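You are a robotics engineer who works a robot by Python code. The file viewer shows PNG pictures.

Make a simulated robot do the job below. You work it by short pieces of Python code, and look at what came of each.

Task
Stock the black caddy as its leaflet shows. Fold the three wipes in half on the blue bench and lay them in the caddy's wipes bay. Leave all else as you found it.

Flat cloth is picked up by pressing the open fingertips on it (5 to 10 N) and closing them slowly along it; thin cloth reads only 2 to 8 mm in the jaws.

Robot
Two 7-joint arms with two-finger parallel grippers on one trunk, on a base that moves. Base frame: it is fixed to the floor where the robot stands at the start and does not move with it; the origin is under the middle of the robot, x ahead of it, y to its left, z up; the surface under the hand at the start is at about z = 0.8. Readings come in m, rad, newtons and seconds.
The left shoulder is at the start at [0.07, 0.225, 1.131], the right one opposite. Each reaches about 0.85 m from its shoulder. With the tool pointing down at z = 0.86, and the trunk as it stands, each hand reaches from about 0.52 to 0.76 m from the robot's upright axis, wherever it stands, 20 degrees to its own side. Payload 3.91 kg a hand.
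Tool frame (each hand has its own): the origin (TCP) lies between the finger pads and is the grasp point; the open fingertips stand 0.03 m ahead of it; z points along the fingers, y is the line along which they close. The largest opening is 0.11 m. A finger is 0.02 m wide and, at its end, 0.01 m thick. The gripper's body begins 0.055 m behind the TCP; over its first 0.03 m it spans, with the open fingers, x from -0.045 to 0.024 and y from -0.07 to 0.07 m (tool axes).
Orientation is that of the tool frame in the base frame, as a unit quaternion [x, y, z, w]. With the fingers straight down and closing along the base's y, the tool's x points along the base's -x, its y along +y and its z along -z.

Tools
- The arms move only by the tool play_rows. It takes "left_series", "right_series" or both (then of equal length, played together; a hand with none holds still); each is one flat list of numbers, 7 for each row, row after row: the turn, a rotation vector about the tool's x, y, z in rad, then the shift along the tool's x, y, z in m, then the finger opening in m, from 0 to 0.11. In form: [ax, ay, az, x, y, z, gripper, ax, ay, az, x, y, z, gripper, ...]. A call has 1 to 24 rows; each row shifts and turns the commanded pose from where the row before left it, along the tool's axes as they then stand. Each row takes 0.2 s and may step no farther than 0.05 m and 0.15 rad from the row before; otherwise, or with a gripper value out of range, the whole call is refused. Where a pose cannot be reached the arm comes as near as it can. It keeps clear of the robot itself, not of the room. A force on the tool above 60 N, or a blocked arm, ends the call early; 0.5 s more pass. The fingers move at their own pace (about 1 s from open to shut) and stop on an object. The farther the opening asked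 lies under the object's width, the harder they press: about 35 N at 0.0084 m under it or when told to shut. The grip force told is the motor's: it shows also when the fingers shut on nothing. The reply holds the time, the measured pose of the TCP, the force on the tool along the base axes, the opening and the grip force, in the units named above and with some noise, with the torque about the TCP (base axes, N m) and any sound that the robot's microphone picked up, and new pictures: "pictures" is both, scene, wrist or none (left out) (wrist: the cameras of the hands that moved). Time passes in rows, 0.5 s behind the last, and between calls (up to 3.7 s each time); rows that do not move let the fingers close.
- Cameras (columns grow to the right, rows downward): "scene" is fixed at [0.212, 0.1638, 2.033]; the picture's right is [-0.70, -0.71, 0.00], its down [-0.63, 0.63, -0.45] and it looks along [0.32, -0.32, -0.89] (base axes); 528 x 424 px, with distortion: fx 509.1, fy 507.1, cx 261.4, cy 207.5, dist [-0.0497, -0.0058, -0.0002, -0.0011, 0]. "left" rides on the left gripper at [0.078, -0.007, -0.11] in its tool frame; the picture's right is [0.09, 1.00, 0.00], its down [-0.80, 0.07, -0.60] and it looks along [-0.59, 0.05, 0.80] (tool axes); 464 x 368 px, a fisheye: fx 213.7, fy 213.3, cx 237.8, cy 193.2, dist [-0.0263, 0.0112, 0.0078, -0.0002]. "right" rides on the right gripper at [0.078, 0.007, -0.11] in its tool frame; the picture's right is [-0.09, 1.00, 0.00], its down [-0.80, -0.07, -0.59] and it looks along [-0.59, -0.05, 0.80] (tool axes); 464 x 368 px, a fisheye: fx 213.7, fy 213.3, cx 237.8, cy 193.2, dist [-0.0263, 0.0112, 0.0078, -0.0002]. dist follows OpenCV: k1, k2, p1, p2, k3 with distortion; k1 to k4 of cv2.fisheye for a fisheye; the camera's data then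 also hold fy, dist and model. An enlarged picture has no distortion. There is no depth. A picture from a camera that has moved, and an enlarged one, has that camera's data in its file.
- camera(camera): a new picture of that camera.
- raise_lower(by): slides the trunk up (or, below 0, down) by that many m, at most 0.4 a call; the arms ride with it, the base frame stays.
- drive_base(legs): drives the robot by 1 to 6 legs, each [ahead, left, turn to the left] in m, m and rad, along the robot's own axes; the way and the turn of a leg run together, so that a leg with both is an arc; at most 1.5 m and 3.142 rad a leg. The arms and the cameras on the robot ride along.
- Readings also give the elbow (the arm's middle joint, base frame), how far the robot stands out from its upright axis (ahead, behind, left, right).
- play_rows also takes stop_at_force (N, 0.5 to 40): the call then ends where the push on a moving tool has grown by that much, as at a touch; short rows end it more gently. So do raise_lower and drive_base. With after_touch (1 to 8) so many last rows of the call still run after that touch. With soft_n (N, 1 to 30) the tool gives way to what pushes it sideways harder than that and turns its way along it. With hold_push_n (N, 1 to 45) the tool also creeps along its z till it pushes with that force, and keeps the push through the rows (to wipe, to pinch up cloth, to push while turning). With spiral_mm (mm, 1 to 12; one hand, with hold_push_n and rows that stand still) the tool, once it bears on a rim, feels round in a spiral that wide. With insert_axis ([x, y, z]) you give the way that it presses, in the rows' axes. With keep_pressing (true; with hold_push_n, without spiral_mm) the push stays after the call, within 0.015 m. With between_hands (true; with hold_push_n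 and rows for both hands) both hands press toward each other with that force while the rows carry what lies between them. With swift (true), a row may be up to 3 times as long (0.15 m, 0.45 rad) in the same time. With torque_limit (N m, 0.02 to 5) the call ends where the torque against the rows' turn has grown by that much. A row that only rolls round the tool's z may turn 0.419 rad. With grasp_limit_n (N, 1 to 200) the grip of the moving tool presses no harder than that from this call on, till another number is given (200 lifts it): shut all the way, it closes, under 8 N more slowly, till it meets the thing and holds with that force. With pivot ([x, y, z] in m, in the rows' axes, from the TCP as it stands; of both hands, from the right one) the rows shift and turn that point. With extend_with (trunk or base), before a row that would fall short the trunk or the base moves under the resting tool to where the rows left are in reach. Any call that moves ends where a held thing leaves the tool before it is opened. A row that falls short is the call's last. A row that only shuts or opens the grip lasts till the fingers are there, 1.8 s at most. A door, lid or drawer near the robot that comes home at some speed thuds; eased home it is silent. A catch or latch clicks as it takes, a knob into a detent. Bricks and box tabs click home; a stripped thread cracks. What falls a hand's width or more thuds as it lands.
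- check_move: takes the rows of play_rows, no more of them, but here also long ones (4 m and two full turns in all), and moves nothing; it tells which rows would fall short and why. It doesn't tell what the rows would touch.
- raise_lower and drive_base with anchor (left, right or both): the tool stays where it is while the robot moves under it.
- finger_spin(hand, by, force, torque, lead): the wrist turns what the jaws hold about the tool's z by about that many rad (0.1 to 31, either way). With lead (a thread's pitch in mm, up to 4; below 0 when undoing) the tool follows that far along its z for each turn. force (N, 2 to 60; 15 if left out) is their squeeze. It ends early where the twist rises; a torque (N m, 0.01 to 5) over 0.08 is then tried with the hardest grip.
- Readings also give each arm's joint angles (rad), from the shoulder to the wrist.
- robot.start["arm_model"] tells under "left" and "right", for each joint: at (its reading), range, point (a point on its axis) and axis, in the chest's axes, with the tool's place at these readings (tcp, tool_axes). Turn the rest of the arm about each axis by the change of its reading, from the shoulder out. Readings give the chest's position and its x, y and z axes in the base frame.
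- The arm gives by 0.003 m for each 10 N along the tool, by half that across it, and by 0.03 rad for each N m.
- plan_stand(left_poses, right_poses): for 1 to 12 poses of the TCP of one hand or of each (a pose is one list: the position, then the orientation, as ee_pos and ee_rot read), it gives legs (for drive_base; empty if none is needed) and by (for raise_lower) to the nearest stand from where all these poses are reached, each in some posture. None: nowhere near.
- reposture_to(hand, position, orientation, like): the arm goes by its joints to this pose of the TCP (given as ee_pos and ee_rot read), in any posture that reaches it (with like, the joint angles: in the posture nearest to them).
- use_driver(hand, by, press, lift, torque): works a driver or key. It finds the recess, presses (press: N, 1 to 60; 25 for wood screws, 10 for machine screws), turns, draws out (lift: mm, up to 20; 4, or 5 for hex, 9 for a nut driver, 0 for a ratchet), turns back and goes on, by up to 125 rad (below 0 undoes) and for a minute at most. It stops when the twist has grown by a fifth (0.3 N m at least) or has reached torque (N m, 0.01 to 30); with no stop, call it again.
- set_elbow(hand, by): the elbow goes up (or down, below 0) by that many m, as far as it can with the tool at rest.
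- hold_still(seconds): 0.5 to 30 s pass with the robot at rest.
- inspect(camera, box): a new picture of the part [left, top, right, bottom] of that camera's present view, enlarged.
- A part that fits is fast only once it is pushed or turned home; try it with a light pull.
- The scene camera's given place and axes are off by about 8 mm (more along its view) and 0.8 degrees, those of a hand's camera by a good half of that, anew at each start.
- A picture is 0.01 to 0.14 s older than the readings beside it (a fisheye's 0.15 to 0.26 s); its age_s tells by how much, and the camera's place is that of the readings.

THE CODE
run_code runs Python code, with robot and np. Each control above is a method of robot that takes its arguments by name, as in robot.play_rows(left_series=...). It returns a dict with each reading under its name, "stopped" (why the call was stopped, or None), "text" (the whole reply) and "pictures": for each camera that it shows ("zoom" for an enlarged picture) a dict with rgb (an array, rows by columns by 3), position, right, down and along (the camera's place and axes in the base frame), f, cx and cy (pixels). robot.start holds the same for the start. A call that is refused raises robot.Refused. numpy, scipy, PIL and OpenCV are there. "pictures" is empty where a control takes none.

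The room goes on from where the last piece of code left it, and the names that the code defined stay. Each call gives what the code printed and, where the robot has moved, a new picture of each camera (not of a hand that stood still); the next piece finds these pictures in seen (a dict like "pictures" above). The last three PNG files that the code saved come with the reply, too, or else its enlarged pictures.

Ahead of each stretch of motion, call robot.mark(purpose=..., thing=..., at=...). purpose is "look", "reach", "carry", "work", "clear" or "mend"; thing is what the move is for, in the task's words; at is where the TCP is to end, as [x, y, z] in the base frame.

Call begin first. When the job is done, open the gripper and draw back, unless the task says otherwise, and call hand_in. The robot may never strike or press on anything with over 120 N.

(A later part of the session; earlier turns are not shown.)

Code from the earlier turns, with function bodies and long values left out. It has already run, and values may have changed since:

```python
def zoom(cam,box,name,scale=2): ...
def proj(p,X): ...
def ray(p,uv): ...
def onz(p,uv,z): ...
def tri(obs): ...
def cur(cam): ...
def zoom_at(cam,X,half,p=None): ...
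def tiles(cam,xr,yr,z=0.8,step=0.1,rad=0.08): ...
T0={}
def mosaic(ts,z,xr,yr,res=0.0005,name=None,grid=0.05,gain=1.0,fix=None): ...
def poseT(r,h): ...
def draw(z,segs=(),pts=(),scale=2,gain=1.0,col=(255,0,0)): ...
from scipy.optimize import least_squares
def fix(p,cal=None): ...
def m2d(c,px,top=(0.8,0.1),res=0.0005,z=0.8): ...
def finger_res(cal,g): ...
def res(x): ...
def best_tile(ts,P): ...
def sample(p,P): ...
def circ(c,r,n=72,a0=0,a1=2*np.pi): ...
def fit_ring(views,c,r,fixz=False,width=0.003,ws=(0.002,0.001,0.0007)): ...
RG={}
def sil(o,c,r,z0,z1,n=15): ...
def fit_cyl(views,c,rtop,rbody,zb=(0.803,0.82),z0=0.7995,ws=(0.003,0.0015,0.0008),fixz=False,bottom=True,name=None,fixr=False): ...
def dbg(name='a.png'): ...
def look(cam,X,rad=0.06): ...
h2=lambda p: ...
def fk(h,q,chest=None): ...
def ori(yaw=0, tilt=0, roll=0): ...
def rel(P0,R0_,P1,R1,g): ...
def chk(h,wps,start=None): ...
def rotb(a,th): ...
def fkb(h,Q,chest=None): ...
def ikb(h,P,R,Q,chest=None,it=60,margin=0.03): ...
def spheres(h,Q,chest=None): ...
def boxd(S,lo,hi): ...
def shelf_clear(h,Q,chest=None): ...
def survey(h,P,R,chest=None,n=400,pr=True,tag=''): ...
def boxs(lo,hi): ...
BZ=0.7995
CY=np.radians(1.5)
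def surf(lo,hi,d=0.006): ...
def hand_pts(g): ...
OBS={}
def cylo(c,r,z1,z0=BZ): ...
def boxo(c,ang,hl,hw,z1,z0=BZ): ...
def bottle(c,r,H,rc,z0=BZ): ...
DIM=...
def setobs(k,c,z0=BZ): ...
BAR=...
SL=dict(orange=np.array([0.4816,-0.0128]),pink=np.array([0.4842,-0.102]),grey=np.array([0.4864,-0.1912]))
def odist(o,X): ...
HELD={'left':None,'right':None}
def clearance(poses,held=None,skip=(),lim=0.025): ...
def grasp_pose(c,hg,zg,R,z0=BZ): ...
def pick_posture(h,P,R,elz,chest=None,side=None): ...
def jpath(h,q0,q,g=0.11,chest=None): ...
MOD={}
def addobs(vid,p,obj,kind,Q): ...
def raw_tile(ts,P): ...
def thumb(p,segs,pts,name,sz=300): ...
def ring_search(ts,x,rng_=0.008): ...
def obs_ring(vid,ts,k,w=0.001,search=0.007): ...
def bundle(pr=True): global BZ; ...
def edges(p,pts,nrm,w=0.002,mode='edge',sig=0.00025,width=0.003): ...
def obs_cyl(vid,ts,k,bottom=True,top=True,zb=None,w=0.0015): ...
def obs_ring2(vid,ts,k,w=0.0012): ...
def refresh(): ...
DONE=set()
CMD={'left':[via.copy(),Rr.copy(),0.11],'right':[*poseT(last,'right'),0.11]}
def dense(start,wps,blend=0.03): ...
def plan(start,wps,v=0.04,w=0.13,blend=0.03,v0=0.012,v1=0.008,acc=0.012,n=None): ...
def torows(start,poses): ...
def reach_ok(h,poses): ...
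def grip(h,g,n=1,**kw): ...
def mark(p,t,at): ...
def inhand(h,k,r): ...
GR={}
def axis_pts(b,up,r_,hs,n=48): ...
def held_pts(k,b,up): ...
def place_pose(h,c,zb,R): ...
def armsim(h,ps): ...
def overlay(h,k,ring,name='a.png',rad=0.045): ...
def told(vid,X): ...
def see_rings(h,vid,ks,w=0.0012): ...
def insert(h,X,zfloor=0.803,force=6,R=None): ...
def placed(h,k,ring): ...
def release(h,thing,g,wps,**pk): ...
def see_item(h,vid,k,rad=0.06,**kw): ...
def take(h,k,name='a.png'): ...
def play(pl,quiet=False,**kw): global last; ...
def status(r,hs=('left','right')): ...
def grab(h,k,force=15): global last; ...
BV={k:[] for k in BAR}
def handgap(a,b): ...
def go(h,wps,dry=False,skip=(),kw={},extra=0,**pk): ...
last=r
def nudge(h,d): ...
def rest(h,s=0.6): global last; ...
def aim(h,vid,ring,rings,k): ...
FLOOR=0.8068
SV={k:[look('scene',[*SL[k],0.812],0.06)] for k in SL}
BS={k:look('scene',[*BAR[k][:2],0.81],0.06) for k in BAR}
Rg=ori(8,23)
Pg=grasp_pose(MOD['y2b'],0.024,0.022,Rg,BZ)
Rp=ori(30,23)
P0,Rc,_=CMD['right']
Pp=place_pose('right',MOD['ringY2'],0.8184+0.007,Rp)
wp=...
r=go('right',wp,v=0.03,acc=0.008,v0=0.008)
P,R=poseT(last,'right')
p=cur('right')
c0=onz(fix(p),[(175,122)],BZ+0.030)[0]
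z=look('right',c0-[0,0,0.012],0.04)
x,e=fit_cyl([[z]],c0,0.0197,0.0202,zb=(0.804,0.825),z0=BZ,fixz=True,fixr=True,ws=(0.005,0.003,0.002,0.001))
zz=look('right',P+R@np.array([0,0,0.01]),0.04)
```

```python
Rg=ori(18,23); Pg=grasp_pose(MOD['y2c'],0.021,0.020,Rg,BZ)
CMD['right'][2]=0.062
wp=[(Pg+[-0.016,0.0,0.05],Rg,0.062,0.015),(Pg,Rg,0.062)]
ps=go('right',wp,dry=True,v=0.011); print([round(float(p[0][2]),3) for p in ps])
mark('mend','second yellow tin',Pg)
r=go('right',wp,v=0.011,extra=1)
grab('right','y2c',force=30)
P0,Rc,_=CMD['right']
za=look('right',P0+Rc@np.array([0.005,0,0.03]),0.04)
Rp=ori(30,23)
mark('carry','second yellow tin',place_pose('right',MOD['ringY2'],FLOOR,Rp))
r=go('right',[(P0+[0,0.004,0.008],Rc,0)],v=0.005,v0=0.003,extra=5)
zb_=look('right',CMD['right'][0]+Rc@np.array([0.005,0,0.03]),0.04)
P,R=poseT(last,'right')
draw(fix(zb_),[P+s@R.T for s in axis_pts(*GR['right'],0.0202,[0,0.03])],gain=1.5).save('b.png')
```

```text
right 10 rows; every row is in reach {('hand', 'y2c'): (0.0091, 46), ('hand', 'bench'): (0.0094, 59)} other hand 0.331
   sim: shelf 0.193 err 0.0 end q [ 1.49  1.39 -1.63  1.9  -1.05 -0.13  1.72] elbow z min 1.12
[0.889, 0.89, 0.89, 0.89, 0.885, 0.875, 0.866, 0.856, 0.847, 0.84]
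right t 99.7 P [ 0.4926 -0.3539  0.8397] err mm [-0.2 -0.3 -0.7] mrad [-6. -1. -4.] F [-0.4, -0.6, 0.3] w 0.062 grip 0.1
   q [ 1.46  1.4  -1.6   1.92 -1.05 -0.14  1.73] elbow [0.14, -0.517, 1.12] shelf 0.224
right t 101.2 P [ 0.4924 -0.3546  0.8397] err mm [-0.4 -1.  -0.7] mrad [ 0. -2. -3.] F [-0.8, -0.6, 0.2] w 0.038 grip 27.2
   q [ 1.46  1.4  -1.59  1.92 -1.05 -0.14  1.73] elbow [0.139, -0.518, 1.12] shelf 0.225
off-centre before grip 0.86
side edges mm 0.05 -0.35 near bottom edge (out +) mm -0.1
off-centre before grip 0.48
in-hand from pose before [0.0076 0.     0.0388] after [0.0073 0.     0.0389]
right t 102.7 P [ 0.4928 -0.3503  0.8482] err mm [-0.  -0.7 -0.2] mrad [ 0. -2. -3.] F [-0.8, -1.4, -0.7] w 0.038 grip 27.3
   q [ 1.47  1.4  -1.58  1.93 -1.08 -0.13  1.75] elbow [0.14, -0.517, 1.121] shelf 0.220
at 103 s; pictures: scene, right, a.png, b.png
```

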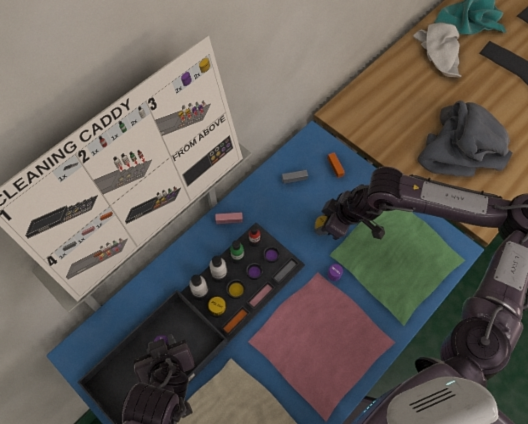

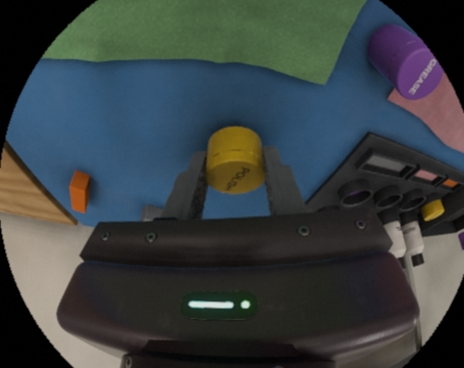

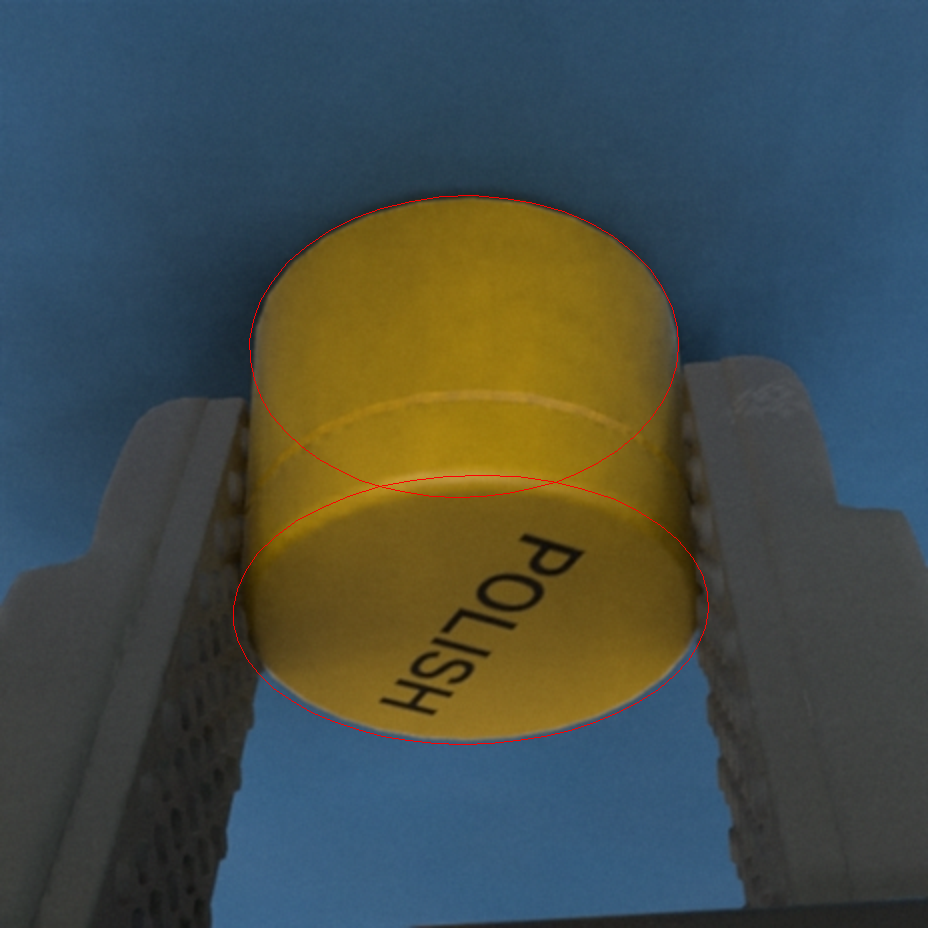

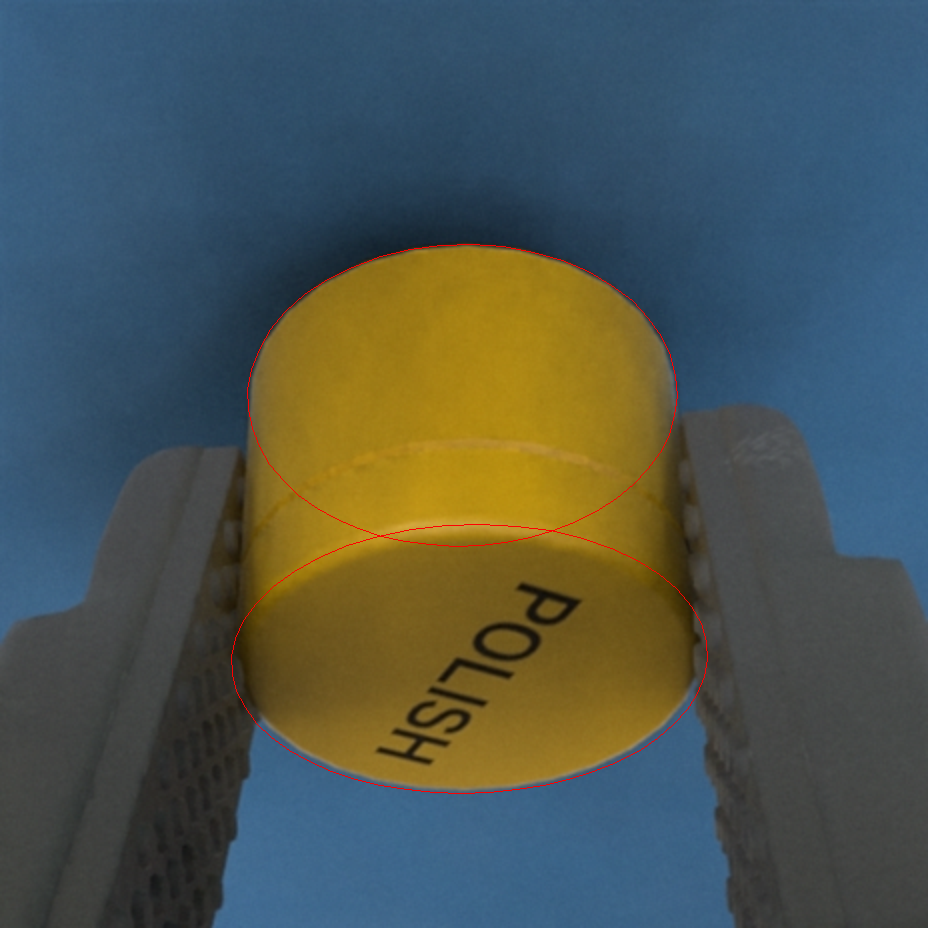

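```python
P0,Rc,_=CMD['right']
Pp=place_pose('right',MOD['ringY2'],0.8184+0.007,Rp)
wp=[(np.array([0.505,-0.265,Pp[2]+0.001]),ori(22,23),0,0.03),(Pp+[-0.006,-0.04,0.002],Rp,0,0.03),(Pp,Rp,0)]
ps=go('right',wp,dry=True,v=0.018,acc=0.004,v0=0.005)
r=go('right',wp,v=0.018,acc=0.004,v0=0.005)
if not r['stopped']:
    rest('right')
    X=aim('right','right8','Y2',['P1'],'y2c')
    for k in ['orange','pink']: SV[k].append(look('right',[*SL[k],0.812],0.05))
```

```text
right 20 rows; every row is in reach {('hand', 'bench'): (0.0177, 0), ('load', 'bench'): (0.0105, 0), ('load', 'slotgrey'): (0.0163, 21), ('load', 'ringP2'): (0.0082, 24), ('hand', 'ringP2'): (0.0157, 31), ('load', 'ringP1'): (0.0082, 49), ('hand', 'ringP1'): (0.015, 52), ('load', 'slotpink'): (0.0187, 39), ('load', 'ringY2'): (0.007, 59), ('hand', 'ringY2'): (0.0142, 59), ('load', 'ringW2'): (0.0175, 59), ('hand', 'y1'): (0.0133, 59)} other hand 0.097
   sim: shelf 0.117 err 0.0 end q [ 1.52  0.64 -1.57  1.79 -1.22 -0.27  2.14] elbow z min 1.12
right t 107.8 P [ 0.5289 -0.0735  0.8631] err mm [ 0.1 -0.4 -1. ] mrad [ 1.  2. -1.] F [-0.8, -0.5, 1.0] w 0.038 grip 27.1
   q [ 1.51  0.64 -1.56  1.8  -1.22 -0.29  2.14] elbow [0.322, -0.389, 1.118] shelf 0.119
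right t 108.4 P [ 0.5289 -0.0736  0.8631] err mm [ 0.1 -0.5 -1. ] mrad [ 1.  2. -1.] F [-0.7, -0.6, 0.9] w 0.038 grip 27.5
   q [ 1.51  0.64 -1.56  1.8  -1.22 -0.29  2.14] elbow [0.322, -0.389, 1.118] shelf 0.119
P1 [-1.   0.  -0.1]; view corr [-0.5 -0.1 -0.3 -0.1  0.4  0.1] ring [ 0.5357 -0.0689  0.818 ] to go mm [-0.51  0.45 -6.42] axis [0.0034 0.0002 1.    ]
at 108 s; pictures: scene, right, b.png, a.png
```

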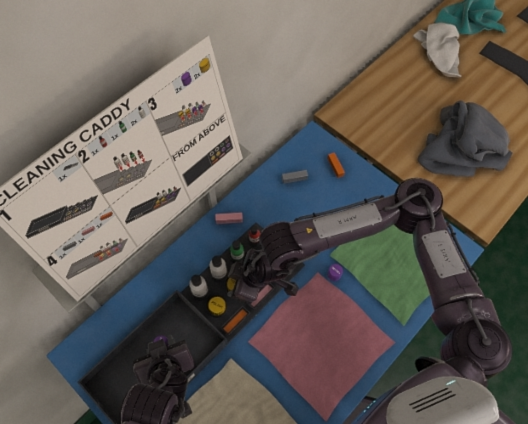

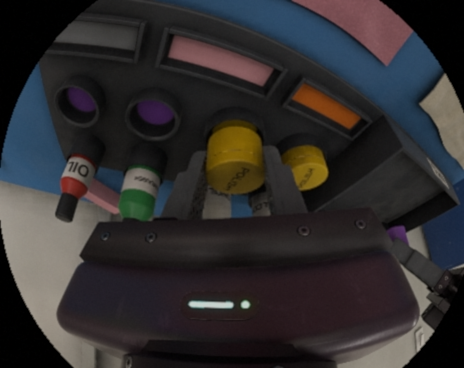

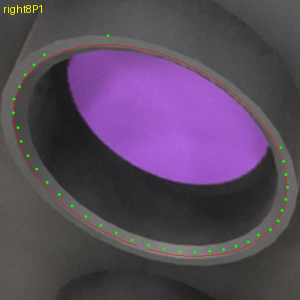

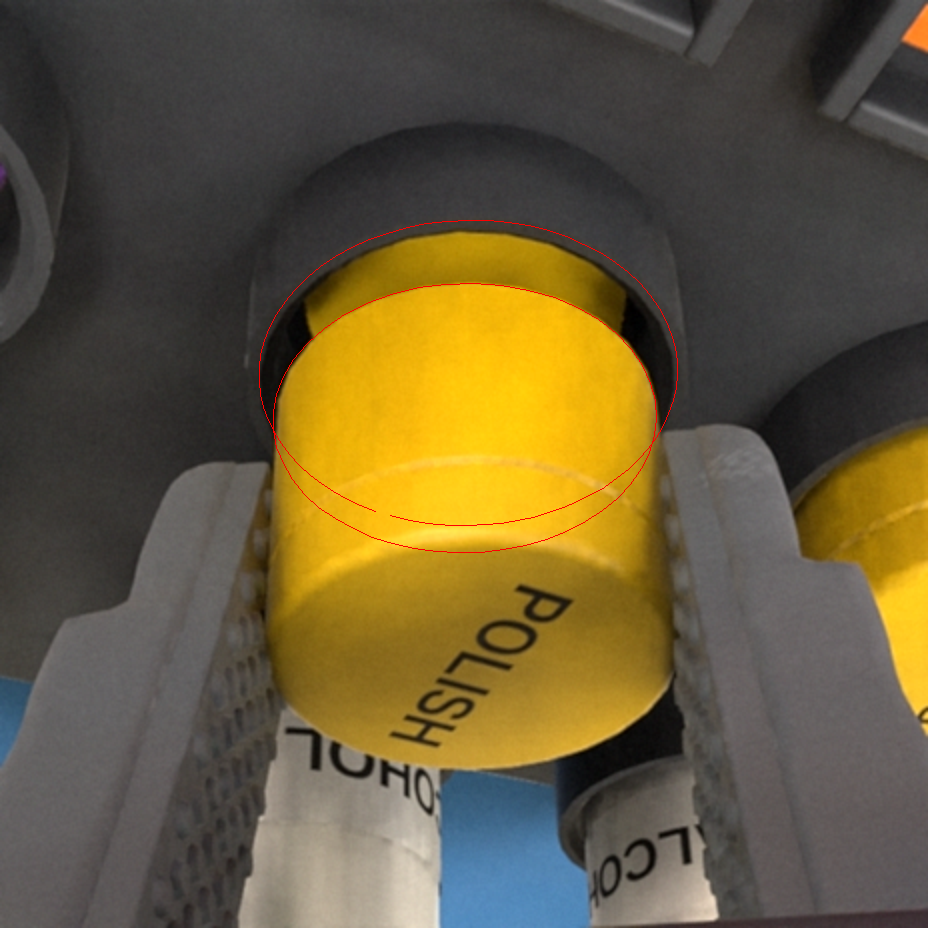

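```python
b=insert('right',X,zfloor=0.8121)
z=overlay('right','y2c','Y2')
# meanwhile: fit bars and slots in the pictures already taken
def bar_edges(x,dims,z0):
    c=np.array([x[0],x[1],0]); u=np.array([np.cos(x[2]),np.sin(x[2]),0]); v=np.array([-u[1],u[0],0]); hl,hw,H=dims
    C=[c+a*hl*u+b*hw*v for a,b in((1,1),(-1,1),(-1,-1),(1,-1))]; Nn=[v,-u,-v,u]; E=[]
    for i in range(4):
        a,b=C[i],C[(i+1)%4]
        E.append((a+[0,0,z0+H],b+[0,0,z0+H],Nn[i],np.array([0,0,1.]))); E.append((a+[0,0,z0],b+[0,0,z0],Nn[i],np.array([0,0,-1.])))
        E.append((b+[0,0,z0],b+[0,0,z0+H],Nn[i],Nn[(i+1)%4]))
    return E
def fit_bar(views,x,dims,z0,ws=(0.003,0.0015,0.001),free=True,name=None):
    y=np.r_[x,dims]; y0=y.copy()
    for w in ws:
        obs=[]; shown=[]
        for t in views:
            p=fix(t); o=p['position']; pts=[]
            for j,(a,b,n1,n2) in enumerate(bar_edges(y[:3],y[3:],z0)):
                m=(a+b)/2
                if ((o-m)@n1>0)==((o-m)@n2>0): continue
                L=np.linalg.norm(b-a); s=np.linspace(0.003/L,1-0.003/L,max(4,int(L/0.004)))[:,None]; Pt=a+(b-a)*s
                N=np.cross(b-a,Pt-o); N/=np.linalg.norm(N,axis=1)[:,None]
                Q,S,d=edges(p,Pt,N,w,'chroma'); k=(S>0.002)&(np.abs(d)<w-0.0001); 
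                if k.sum()>1: obs.append((j,o,Q[k])); pts+=list(Q[k])
            shown.append((p,pts))
        def f(y):
            E=bar_edges(y[:3],y[3:6],z0); out=[]
            for j,o,Q in obs:
                a,b=E[j][:2]; n=np.cross(b-a,Q-o); n/=np.linalg.norm(n,axis=1)[:,None]; out.append(n@(a-o))
            return np.r_[np.concatenate(out)/0.0003,(y[3:]-y0[3:])/(0.003 if free else 0.00001),(y[:3]-y0[:3])/[0.01,0.01,0.1]]
        s=least_squares(f,y,loss='cauchy',x_scale=0.001); y=s.x
    if name:
        for i,(p,pts) in enumerate(shown): thumb(p,[np.array(e[:2]) for e in bar_edges(y[:3],y[3:],z0)],pts,name+str(i))
    return y,np.median(np.abs(s.fun))*0.3
for k in BAR:
    V=[BS[k],raw_tile(T0['left'],np.array([[*BAR[k][:2],0.81]])+np.array([[.04,.04,0],[-.04,-.04,0]]))]+BV[k]
    y,e=fit_bar(V,np.array(BAR[k])+[-0.002,0,0],(0.035,0.0095,0.019),BZ,name=k); print(k,y,np.degrees(y[2]),e)
dbg('b.png')
```

```text
right t 109.6 P [ 0.5285 -0.0729  0.8516] err mm [ 0.2 -0.2 -0.2] mrad [ 1.  2. -1.] F [-0.5, -0.1, 1.8] w 0.038 grip 27.5
   q [ 1.48  0.64 -1.57  1.79 -1.19 -0.31  2.13] elbow [0.322, -0.388, 1.112] shelf 0.120
base of the item at [ 0.5358 -0.0687  0.8129] off [0.1 0.3]
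pink [ 0.6926 -0.1909  0.8636  0.035   0.0101  0.0198] 49.48030786897287 0.10552423657763606
grey [ 0.6588 -0.4076  0.9885  0.0346  0.0099  0.0203] 56.637769995533255 0.10335099693382135
orange [ 0.6045 -0.5175 -0.4203  0.0345  0.01    0.0196] -24.07912996819139 0.278466619131227
at 110 s; pictures: scene, right, a.png, b.png
```

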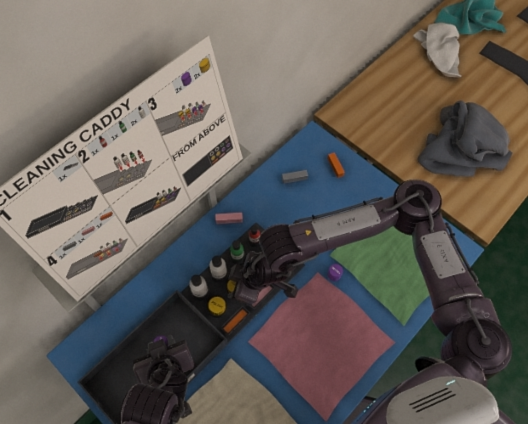

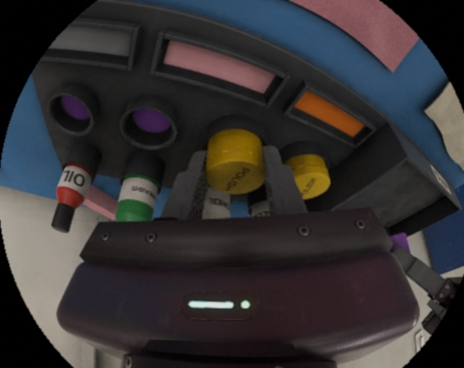

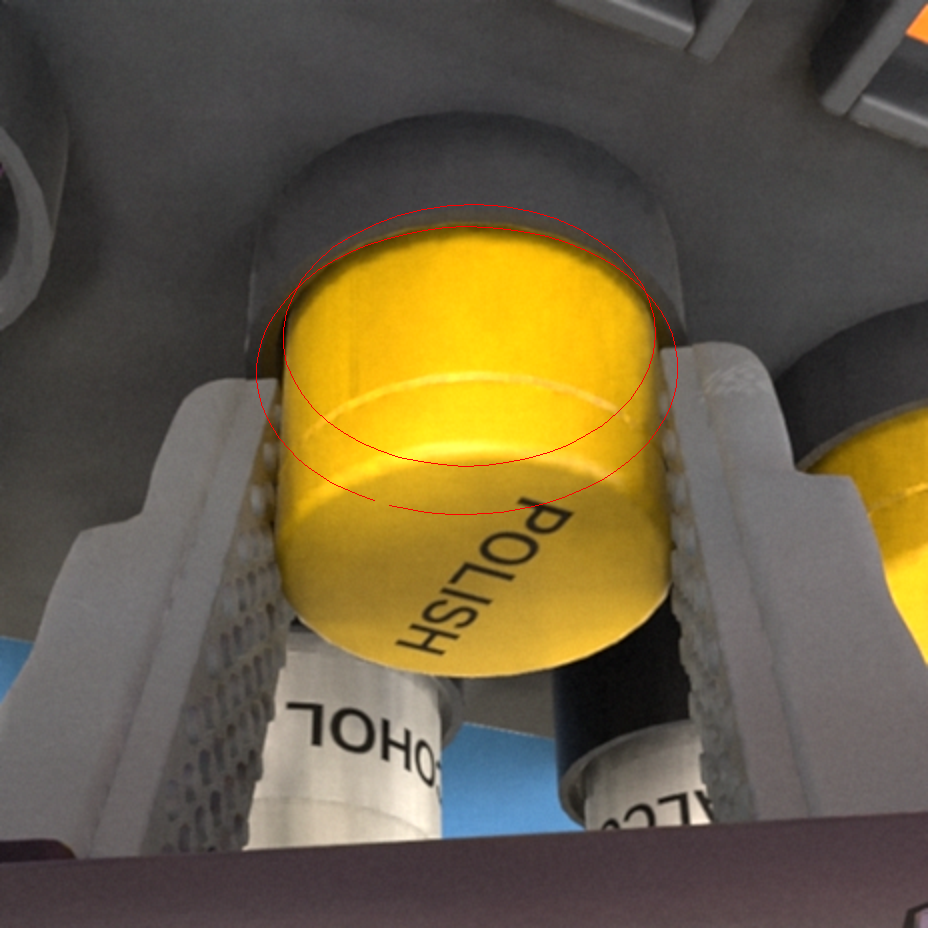

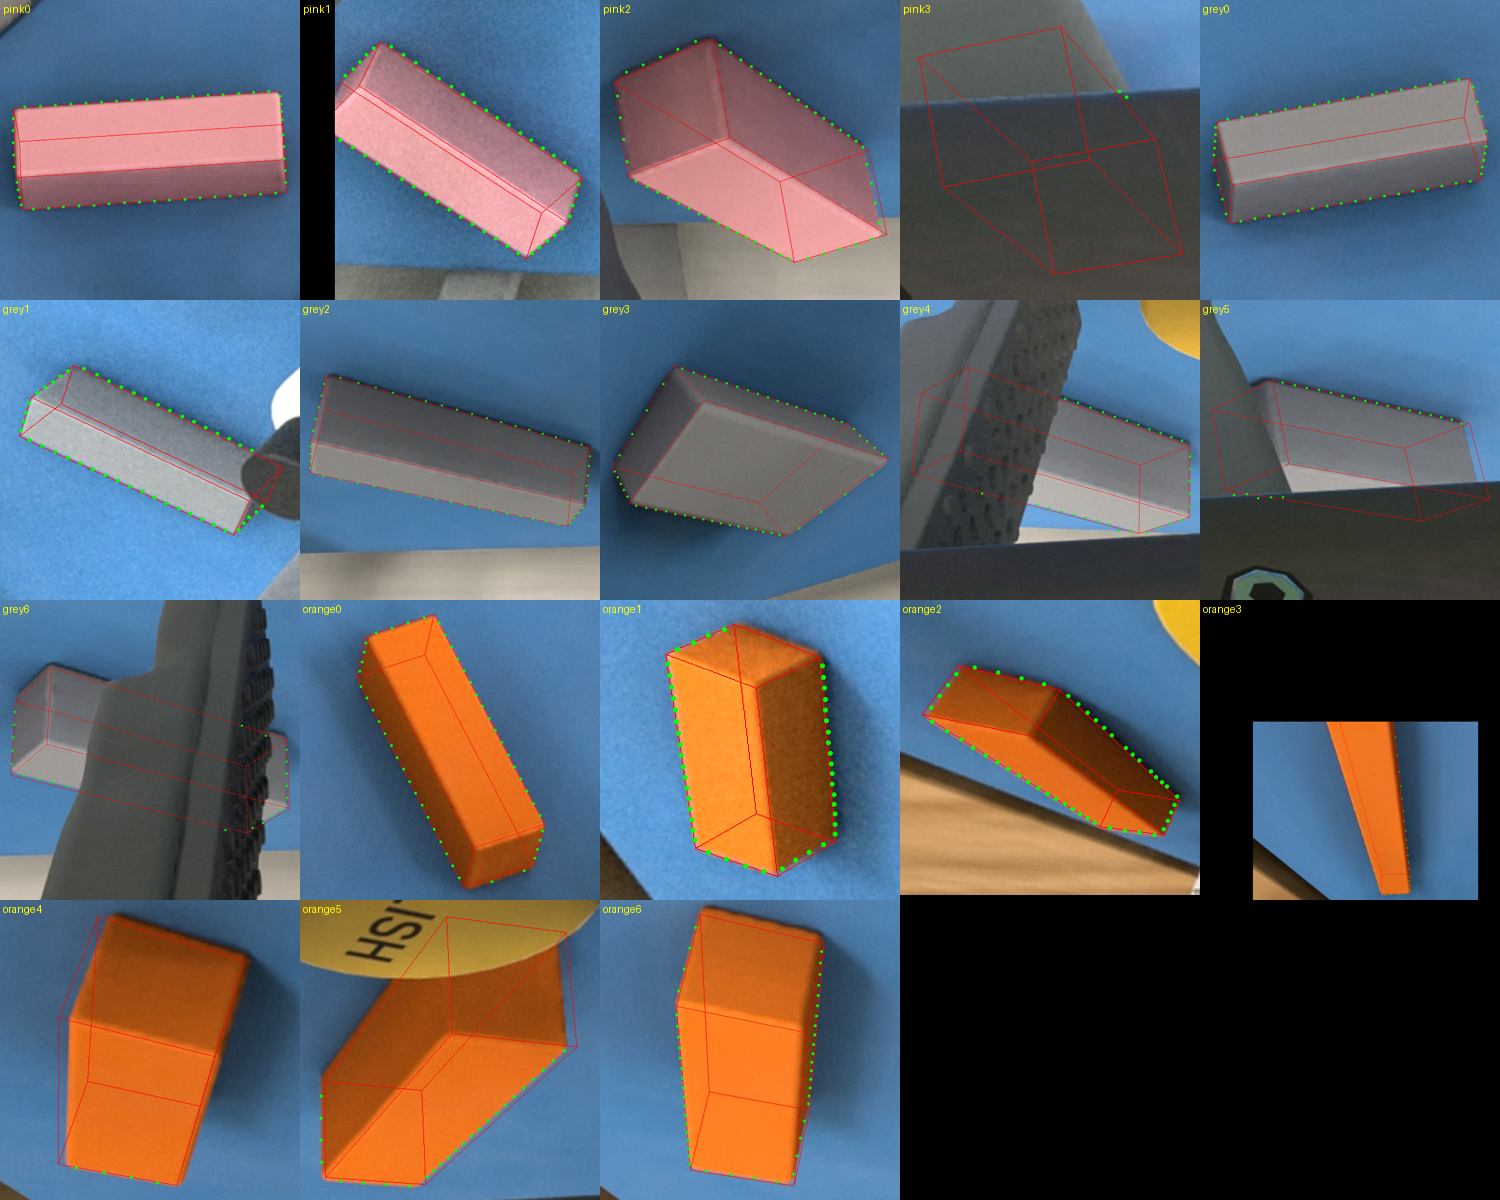

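```python
def slot_lines(x,dims):
    hl,hw,z=dims; c=np.array([x[0],x[1],z]); u=np.array([np.cos(x[2]),np.sin(x[2]),0]); v=np.array([-u[1],u[0],0])
    C=[c+a*hl*u+b*hw*v for a,b in((1,1),(-1,1),(-1,-1),(1,-1))]; return [(C[i],C[(i+1)%4],n) for i,n in enumerate([v,-u,-v,u])]
def fit_slot(views,x,dims,ws=(0.002,0.001,0.0007),free=True,name=None):
    y=np.r_[x,dims]; y0=y.copy()
    for w in ws:
        obs=[]; shown=[]
        for t in views:
            p=fix(t); o=p['position']; pts=[]
            for j,(a,b,n) in enumerate(slot_lines(y[:3],y[3:])):
                L=np.linalg.norm(b-a); s=np.linspace(0.004/L,1-0.004/L,max(5,int(L/0.004)))[:,None]; Pt=a+(b-a)*s
                Q,S,d=edges(p,Pt,np.tile(n,(len(Pt),1)),w,'ridge'); k=(S>0.5)&(np.abs(d)<w-0.0001)
                if k.sum()>1: obs.append((j,o,Q[k])); pts+=list(Q[k])
            shown.append((p,pts))
        def f(y):
            E=slot_lines(y[:3],y[3:6]); out=[]
            for j,o,Q in obs:
                a,b=E[j][:2]; n=np.cross(b-a,Q-o); n/=np.linalg.norm(n,axis=1)[:,None]; out.append(n@(a-o))
            return np.r_[np.concatenate(out)/0.0003,(y[3:]-y0[3:])/(0.003 if free else 0.00001),(y[:3]-y0[:3])/[0.01,0.01,0.1]]
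        s=least_squares(f,y,loss='cauchy',x_scale=0.001); y=s.x
    if name:
        for i,(p,pts) in enumerate(shown): thumb(p,[np.array(e[:2]) for e in slot_lines(y[:3],y[3:])],pts,name+str(i),sz=370)
    return y,np.median(np.abs(s.fun))*0.3
SLOT={}
for k in SL:
    reg=np.array([[*SL[k],0.81]])+np.array([[.015,.04,0],[-.015,-.04,0]])
    V=SV[k]+[raw_tile(T0['left'],reg),raw_tile(T0['right'],reg)]
    y,e=fit_slot(V,[SL[k][0]-0.0022,SL[k][1]-0.0006,np.pi/2+CY],(0.0375,0.0125,0.8145),name=k); SLOT[k]=y; print(k,y,np.degrees(y[2]),e)
dbg('b.png')
for k in RG: print(k,MOD['ring'+k])
```

```text
orange [ 0.4806 -0.0136  1.5966  0.0372  0.0125  0.813 ] 91.47688643653319 0.17754202532342767
pink [ 0.4831 -0.1025  1.5972  0.0374  0.0125  0.8125] 91.5152640938783 0.09693002091106118
grey [ 0.4859 -0.1915  1.5963  0.0374  0.0123  0.8125] 91.46264588558286 0.07507906778811708
W1 [ 0.5946 -0.0022  0.8284  0.0211]
W2 [ 0.5961 -0.0672  0.8283  0.0212]
G [ 0.5981 -0.1322  0.8283  0.0181]
R [ 0.6    -0.1951  0.8283  0.0161]
Y1 [ 0.5342 -0.0041  0.8183  0.0225]
Y2 [ 0.536  -0.0689  0.8183  0.0224]
P1 [ 0.5381 -0.1338  0.8184  0.0191]
P2 [ 0.5401 -0.1968  0.8184  0.019 ]
at 110 s; pictures: b.png
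```

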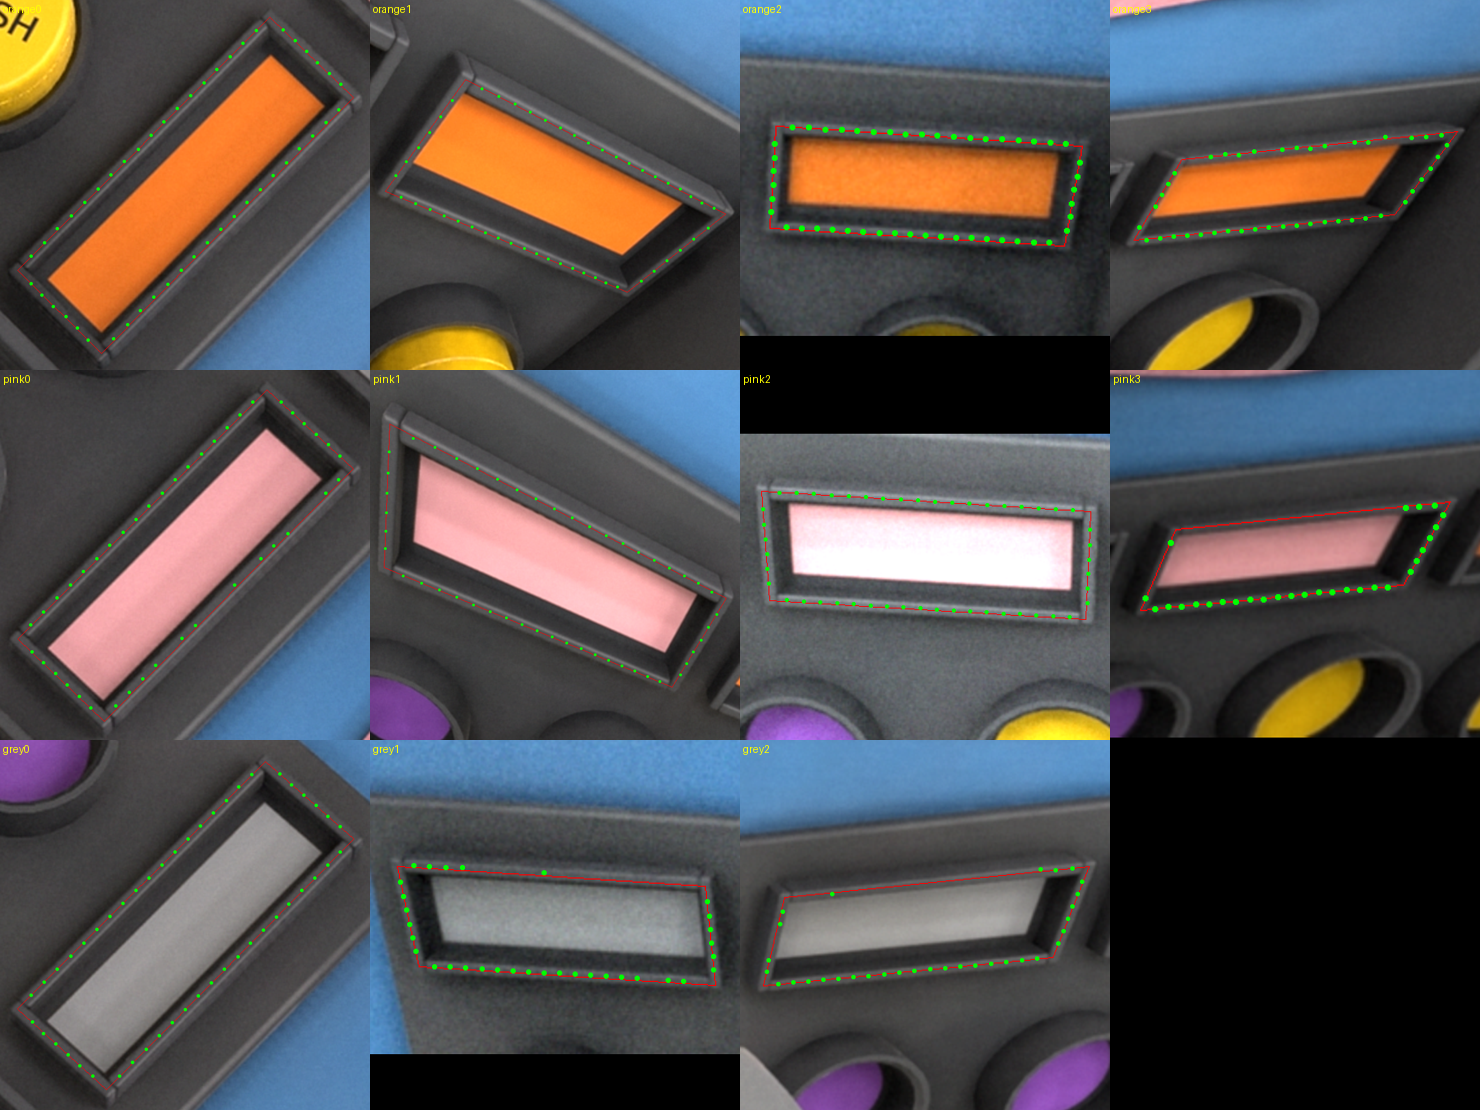

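```python
BAR=dict(pink=[0.6926,-0.1909,np.radians(49.5)],grey=[0.6588,-0.4076,np.radians(56.6)],orange=[0.6042,-0.5173,np.radians(-24.1)])
for k,b in BAR.items(): OBS[k]=[boxo(b,b[2],0.035,0.01,BZ+0.02)]
for k,y in SLOT.items(): OBS['slot'+k]=[boxo(y,y[2],0.039,0.014,0.813)]
for k in ('y2','y2b'): OBS.pop(k,None); DONE.add(k)
placed('right','y2c','Y2'); refresh()
P0,Rc,_=CMD['right']; back=P0-0.042*Rc[:,2]
release('right','second yellow tin',0.05,[(back,Rc,0.05)],v1=0.03)
TB=20
def bar_grasp(k,tilt=TB):
    R_=ori(np.degrees(BAR[k][2]),tilt); return grasp_pose(BAR[k],0.0115+0.006*np.cos(np.radians(tilt)),0.024,R_,BZ),R_
Pg,Rg=bar_grasp('orange')
wp=[(np.array([0.50,-0.2,0.905]),ori(18,23),0.046,0.1),(Pg+[-0.024,0.014,0.055],Rg,0.042,0.035),(Pg,Rg,0.04)]
ps=go('right',wp,dry=True)
zoom('right',[170,70,300,200],'a.png')
```

```text
right t 111.2 P [ 0.5139 -0.0819  0.8901] err mm [-0.2 -1.  -0.4] mrad [-1.  1. -2.] F [1.0, 1.0, -0.4] w 0.05 grip 0.0
   q [ 1.54  0.69 -1.52  1.88 -1.29 -0.26  2.2 ] elbow [0.315, -0.4, 1.127] shelf 0.135
right 16 rows; every row is in reach {('hand', 'orange'): (0.0096, 53), ('hand', 'bench'): (0.0096, 59)} other hand 0.118
   sim: shelf 0.136 err 0.0 end q [ 1.47  1.08 -1.57  1.11 -1.16 -0.15  2.  ] elbow z min 1.12
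at 111 s; pictures: scene, right, a.png
```

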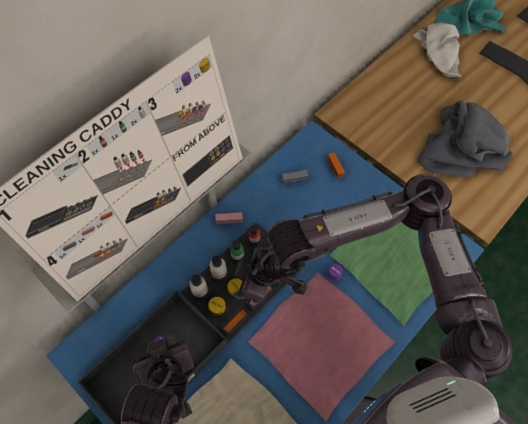

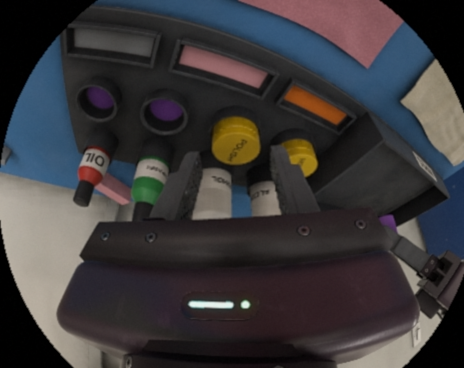

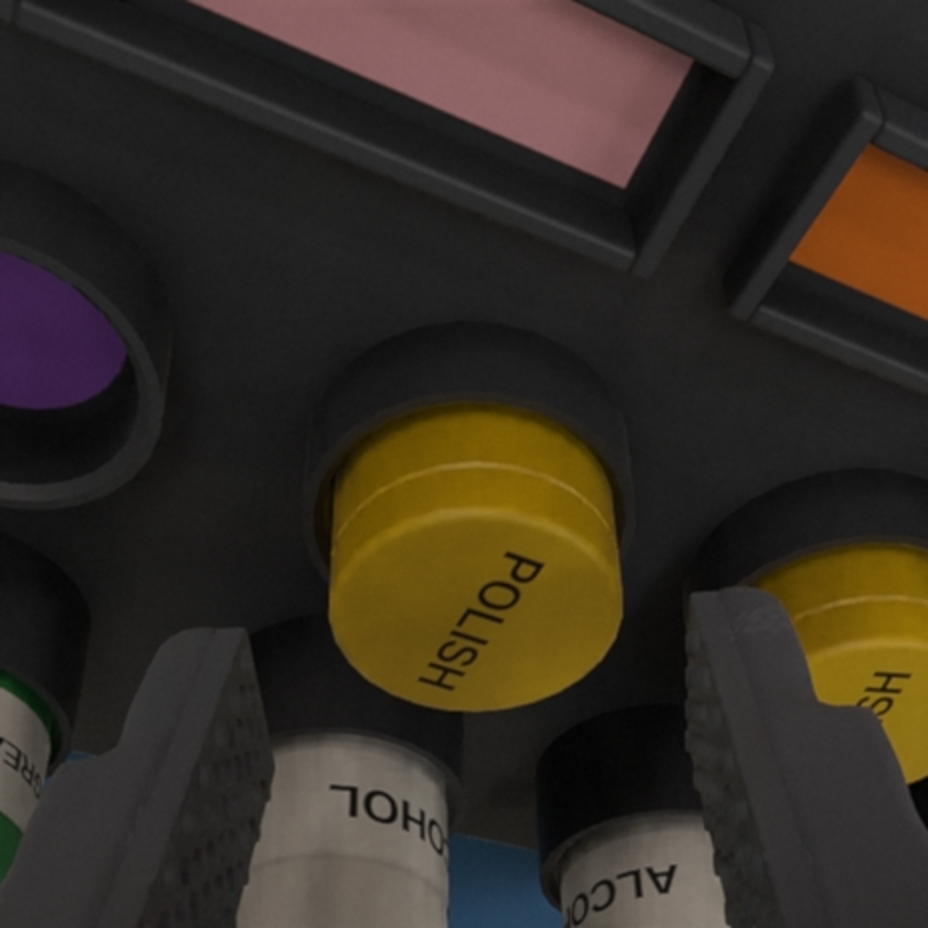

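```python
mark('reach','orange bar',Pg)
r=go('right',wp,v0=0.02)
P0,Rc,_=CMD['left']; Rp=ori(-30,38)
P,R=poseT(last,'left'); z=look('left',P+R@np.array([0.005,0,0.03]),0.04)
draw(fix(z),[P+s@R.T for s in axis_pts(*GR['left'],0.017,[0,0.034])],gain=1.5).save('a.png')
Pp=place_pose('left',MOD['ringP1'],0.8184+0.007,Rp)
wp=[(np.array([0.505,-0.03,0.905]),ori(-28,38),0,0.08),(Pp+[-0.012,0.006,0.026],Rp,0,0.025),(Pp,Rp,0)]
ps=go('left',wp,dry=True,v=0.03)
print('seated',clearance([(place_pose('left',MOD['ringP1'],FLOOR,Rp),Rp,0.045)],lim=0.02))
```

```text
right t 115.3 P [ 0.5968 -0.5145  0.8406] err mm [ 0.1 -0.6 -0.1] mrad [3. 1. 1.] F [-0.7, -1.6, 0.4] w 0.0412 grip 0.0
   q [ 1.53  1.09 -1.65  1.14 -1.14 -0.13  2.03] elbow [0.226, -0.482, 1.126] shelf 0.225
left 13 rows; every row is in reach {('load', 'bay'): (0.0194, 23), ('load', 'y2c'): (0.016, 44), ('load', 'ringP1'): (0.0059, 59)} other hand 0.237
   sim: shelf 0.144 err 0.0 end q [ 1.38  0.14 -1.51  1.56 -1.08 -0.67  2.24] elbow z min 1.08
seated {('hand', 'ringG'): (0.0196, 0), ('hand', 'ringY2'): (0.0132, 0), ('hand', 'ringP1'): (0.0028, 0), ('hand', 'ringP2'): (0.0161, 0), ('hand', 'y2c'): (0.0049, 0)}
at 115 s; pictures: scene, right, a.png
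```

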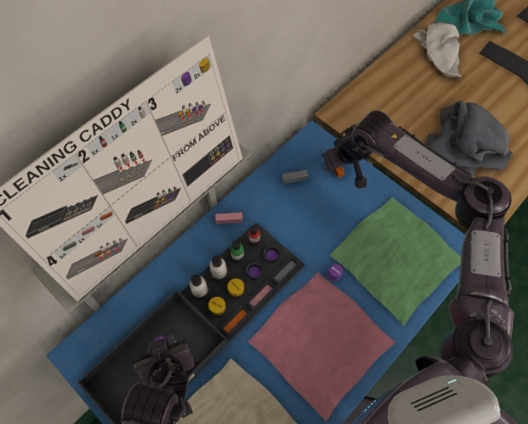

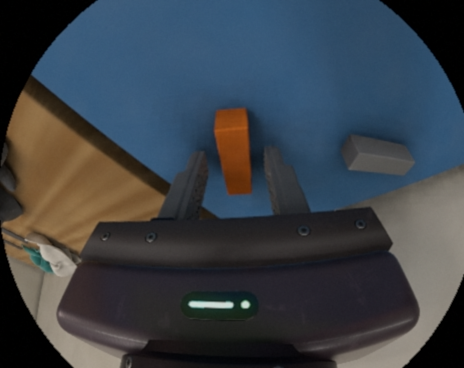

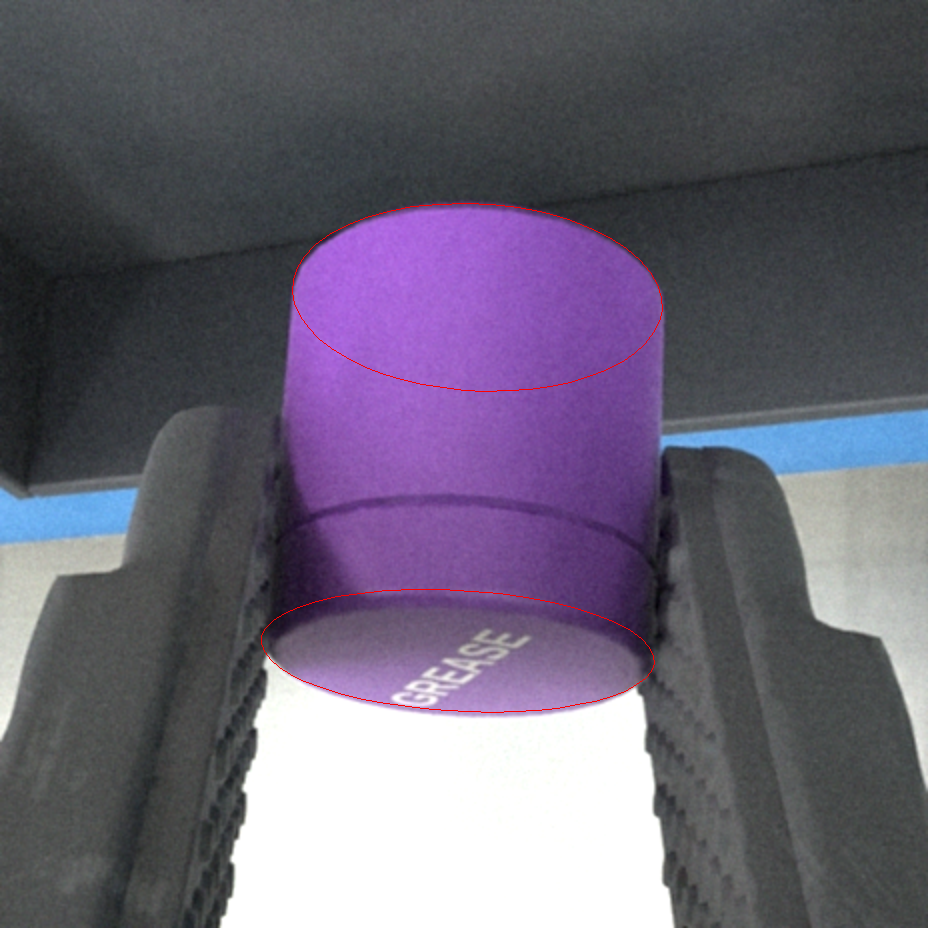

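```python
nudge('left',-0.0003)
Rp=ori(-38,38); Pp=place_pose('left',MOD['ringP1'],0.8184+0.007,Rp)
wp=[(np.array([0.505,-0.03,0.905]),ori(-32,38),0,0.08),(Pp+[-0.010,0.004,0.026],Rp,0,0.025),(Pp,Rp,0)]
ps=go('left',wp,dry=True,v=0.03)
print('seated',clearance([(place_pose('left',MOD['ringP1'],FLOOR,Rp),Rp,0.045)],lim=0.02))
mark('carry','purple tin',place_pose('left',MOD['ringP1'],FLOOR,Rp))
r=go('left',wp,v=0.03)
if not r['stopped']:
    rest('left')
    X=aim('left','left6','P1',['P2'],'p1')
```

```text
left 13 rows; every row is in reach {('load', 'bay'): (0.0194, 23), ('load', 'y2c'): (0.016, 44), ('load', 'ringP1'): (0.0056, 59), ('hand', 'green'): (0.0198, 59)} other hand 0.246
   sim: shelf 0.137 err 0.0 end q [ 1.37  0.2  -1.51  1.58 -1.01 -0.58  2.05] elbow z min 1.08
seated {('hand', 'ringG'): (0.0153, 0), ('hand', 'ringY2'): (0.0155, 0), ('hand', 'ringP1'): (0.0027, 0), ('hand', 'ringP2'): (0.0181, 0), ('hand', 'slotgrey'): (0.0174, 0), ('hand', 'green'): (0.0184, 0), ('hand', 'y2c'): (0.0051, 0)}
left t 118.5 P [ 0.5257 -0.1251  0.8687] err mm [-1.4  0.1  0.3] mrad [ 1. -3.  2.] F [-1.3, -2.2, 0.3] w 0.0328 grip 11.8
   q [ 1.38  0.21 -1.51  1.61 -1.01 -0.59  2.07] elbow [0.362, 0.268, 1.078] shelf 0.142
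left t 119.1 P [ 0.5257 -0.125   0.8686] err mm [-1.4  0.2  0.2] mrad [ 1. -3.  2.] F [-1.4, -2.1, 0.3] w 0.0328 grip 11.7
   q [ 1.38  0.21 -1.51  1.61 -1.01 -0.59  2.07] elbow [0.362, 0.269, 1.078] shelf 0.142
P2 [-0.5 -0.6 -0.3]; view corr [-0.2  0.5  0.   0.3  0.   0.1] ring [ 0.5378 -0.1341  0.8184] to go mm [ 0.88 -0.46 -7.27] axis [-0.0038  0.0048  1.    ]
at 119 s; pictures: scene, left, b.png, a.png
```

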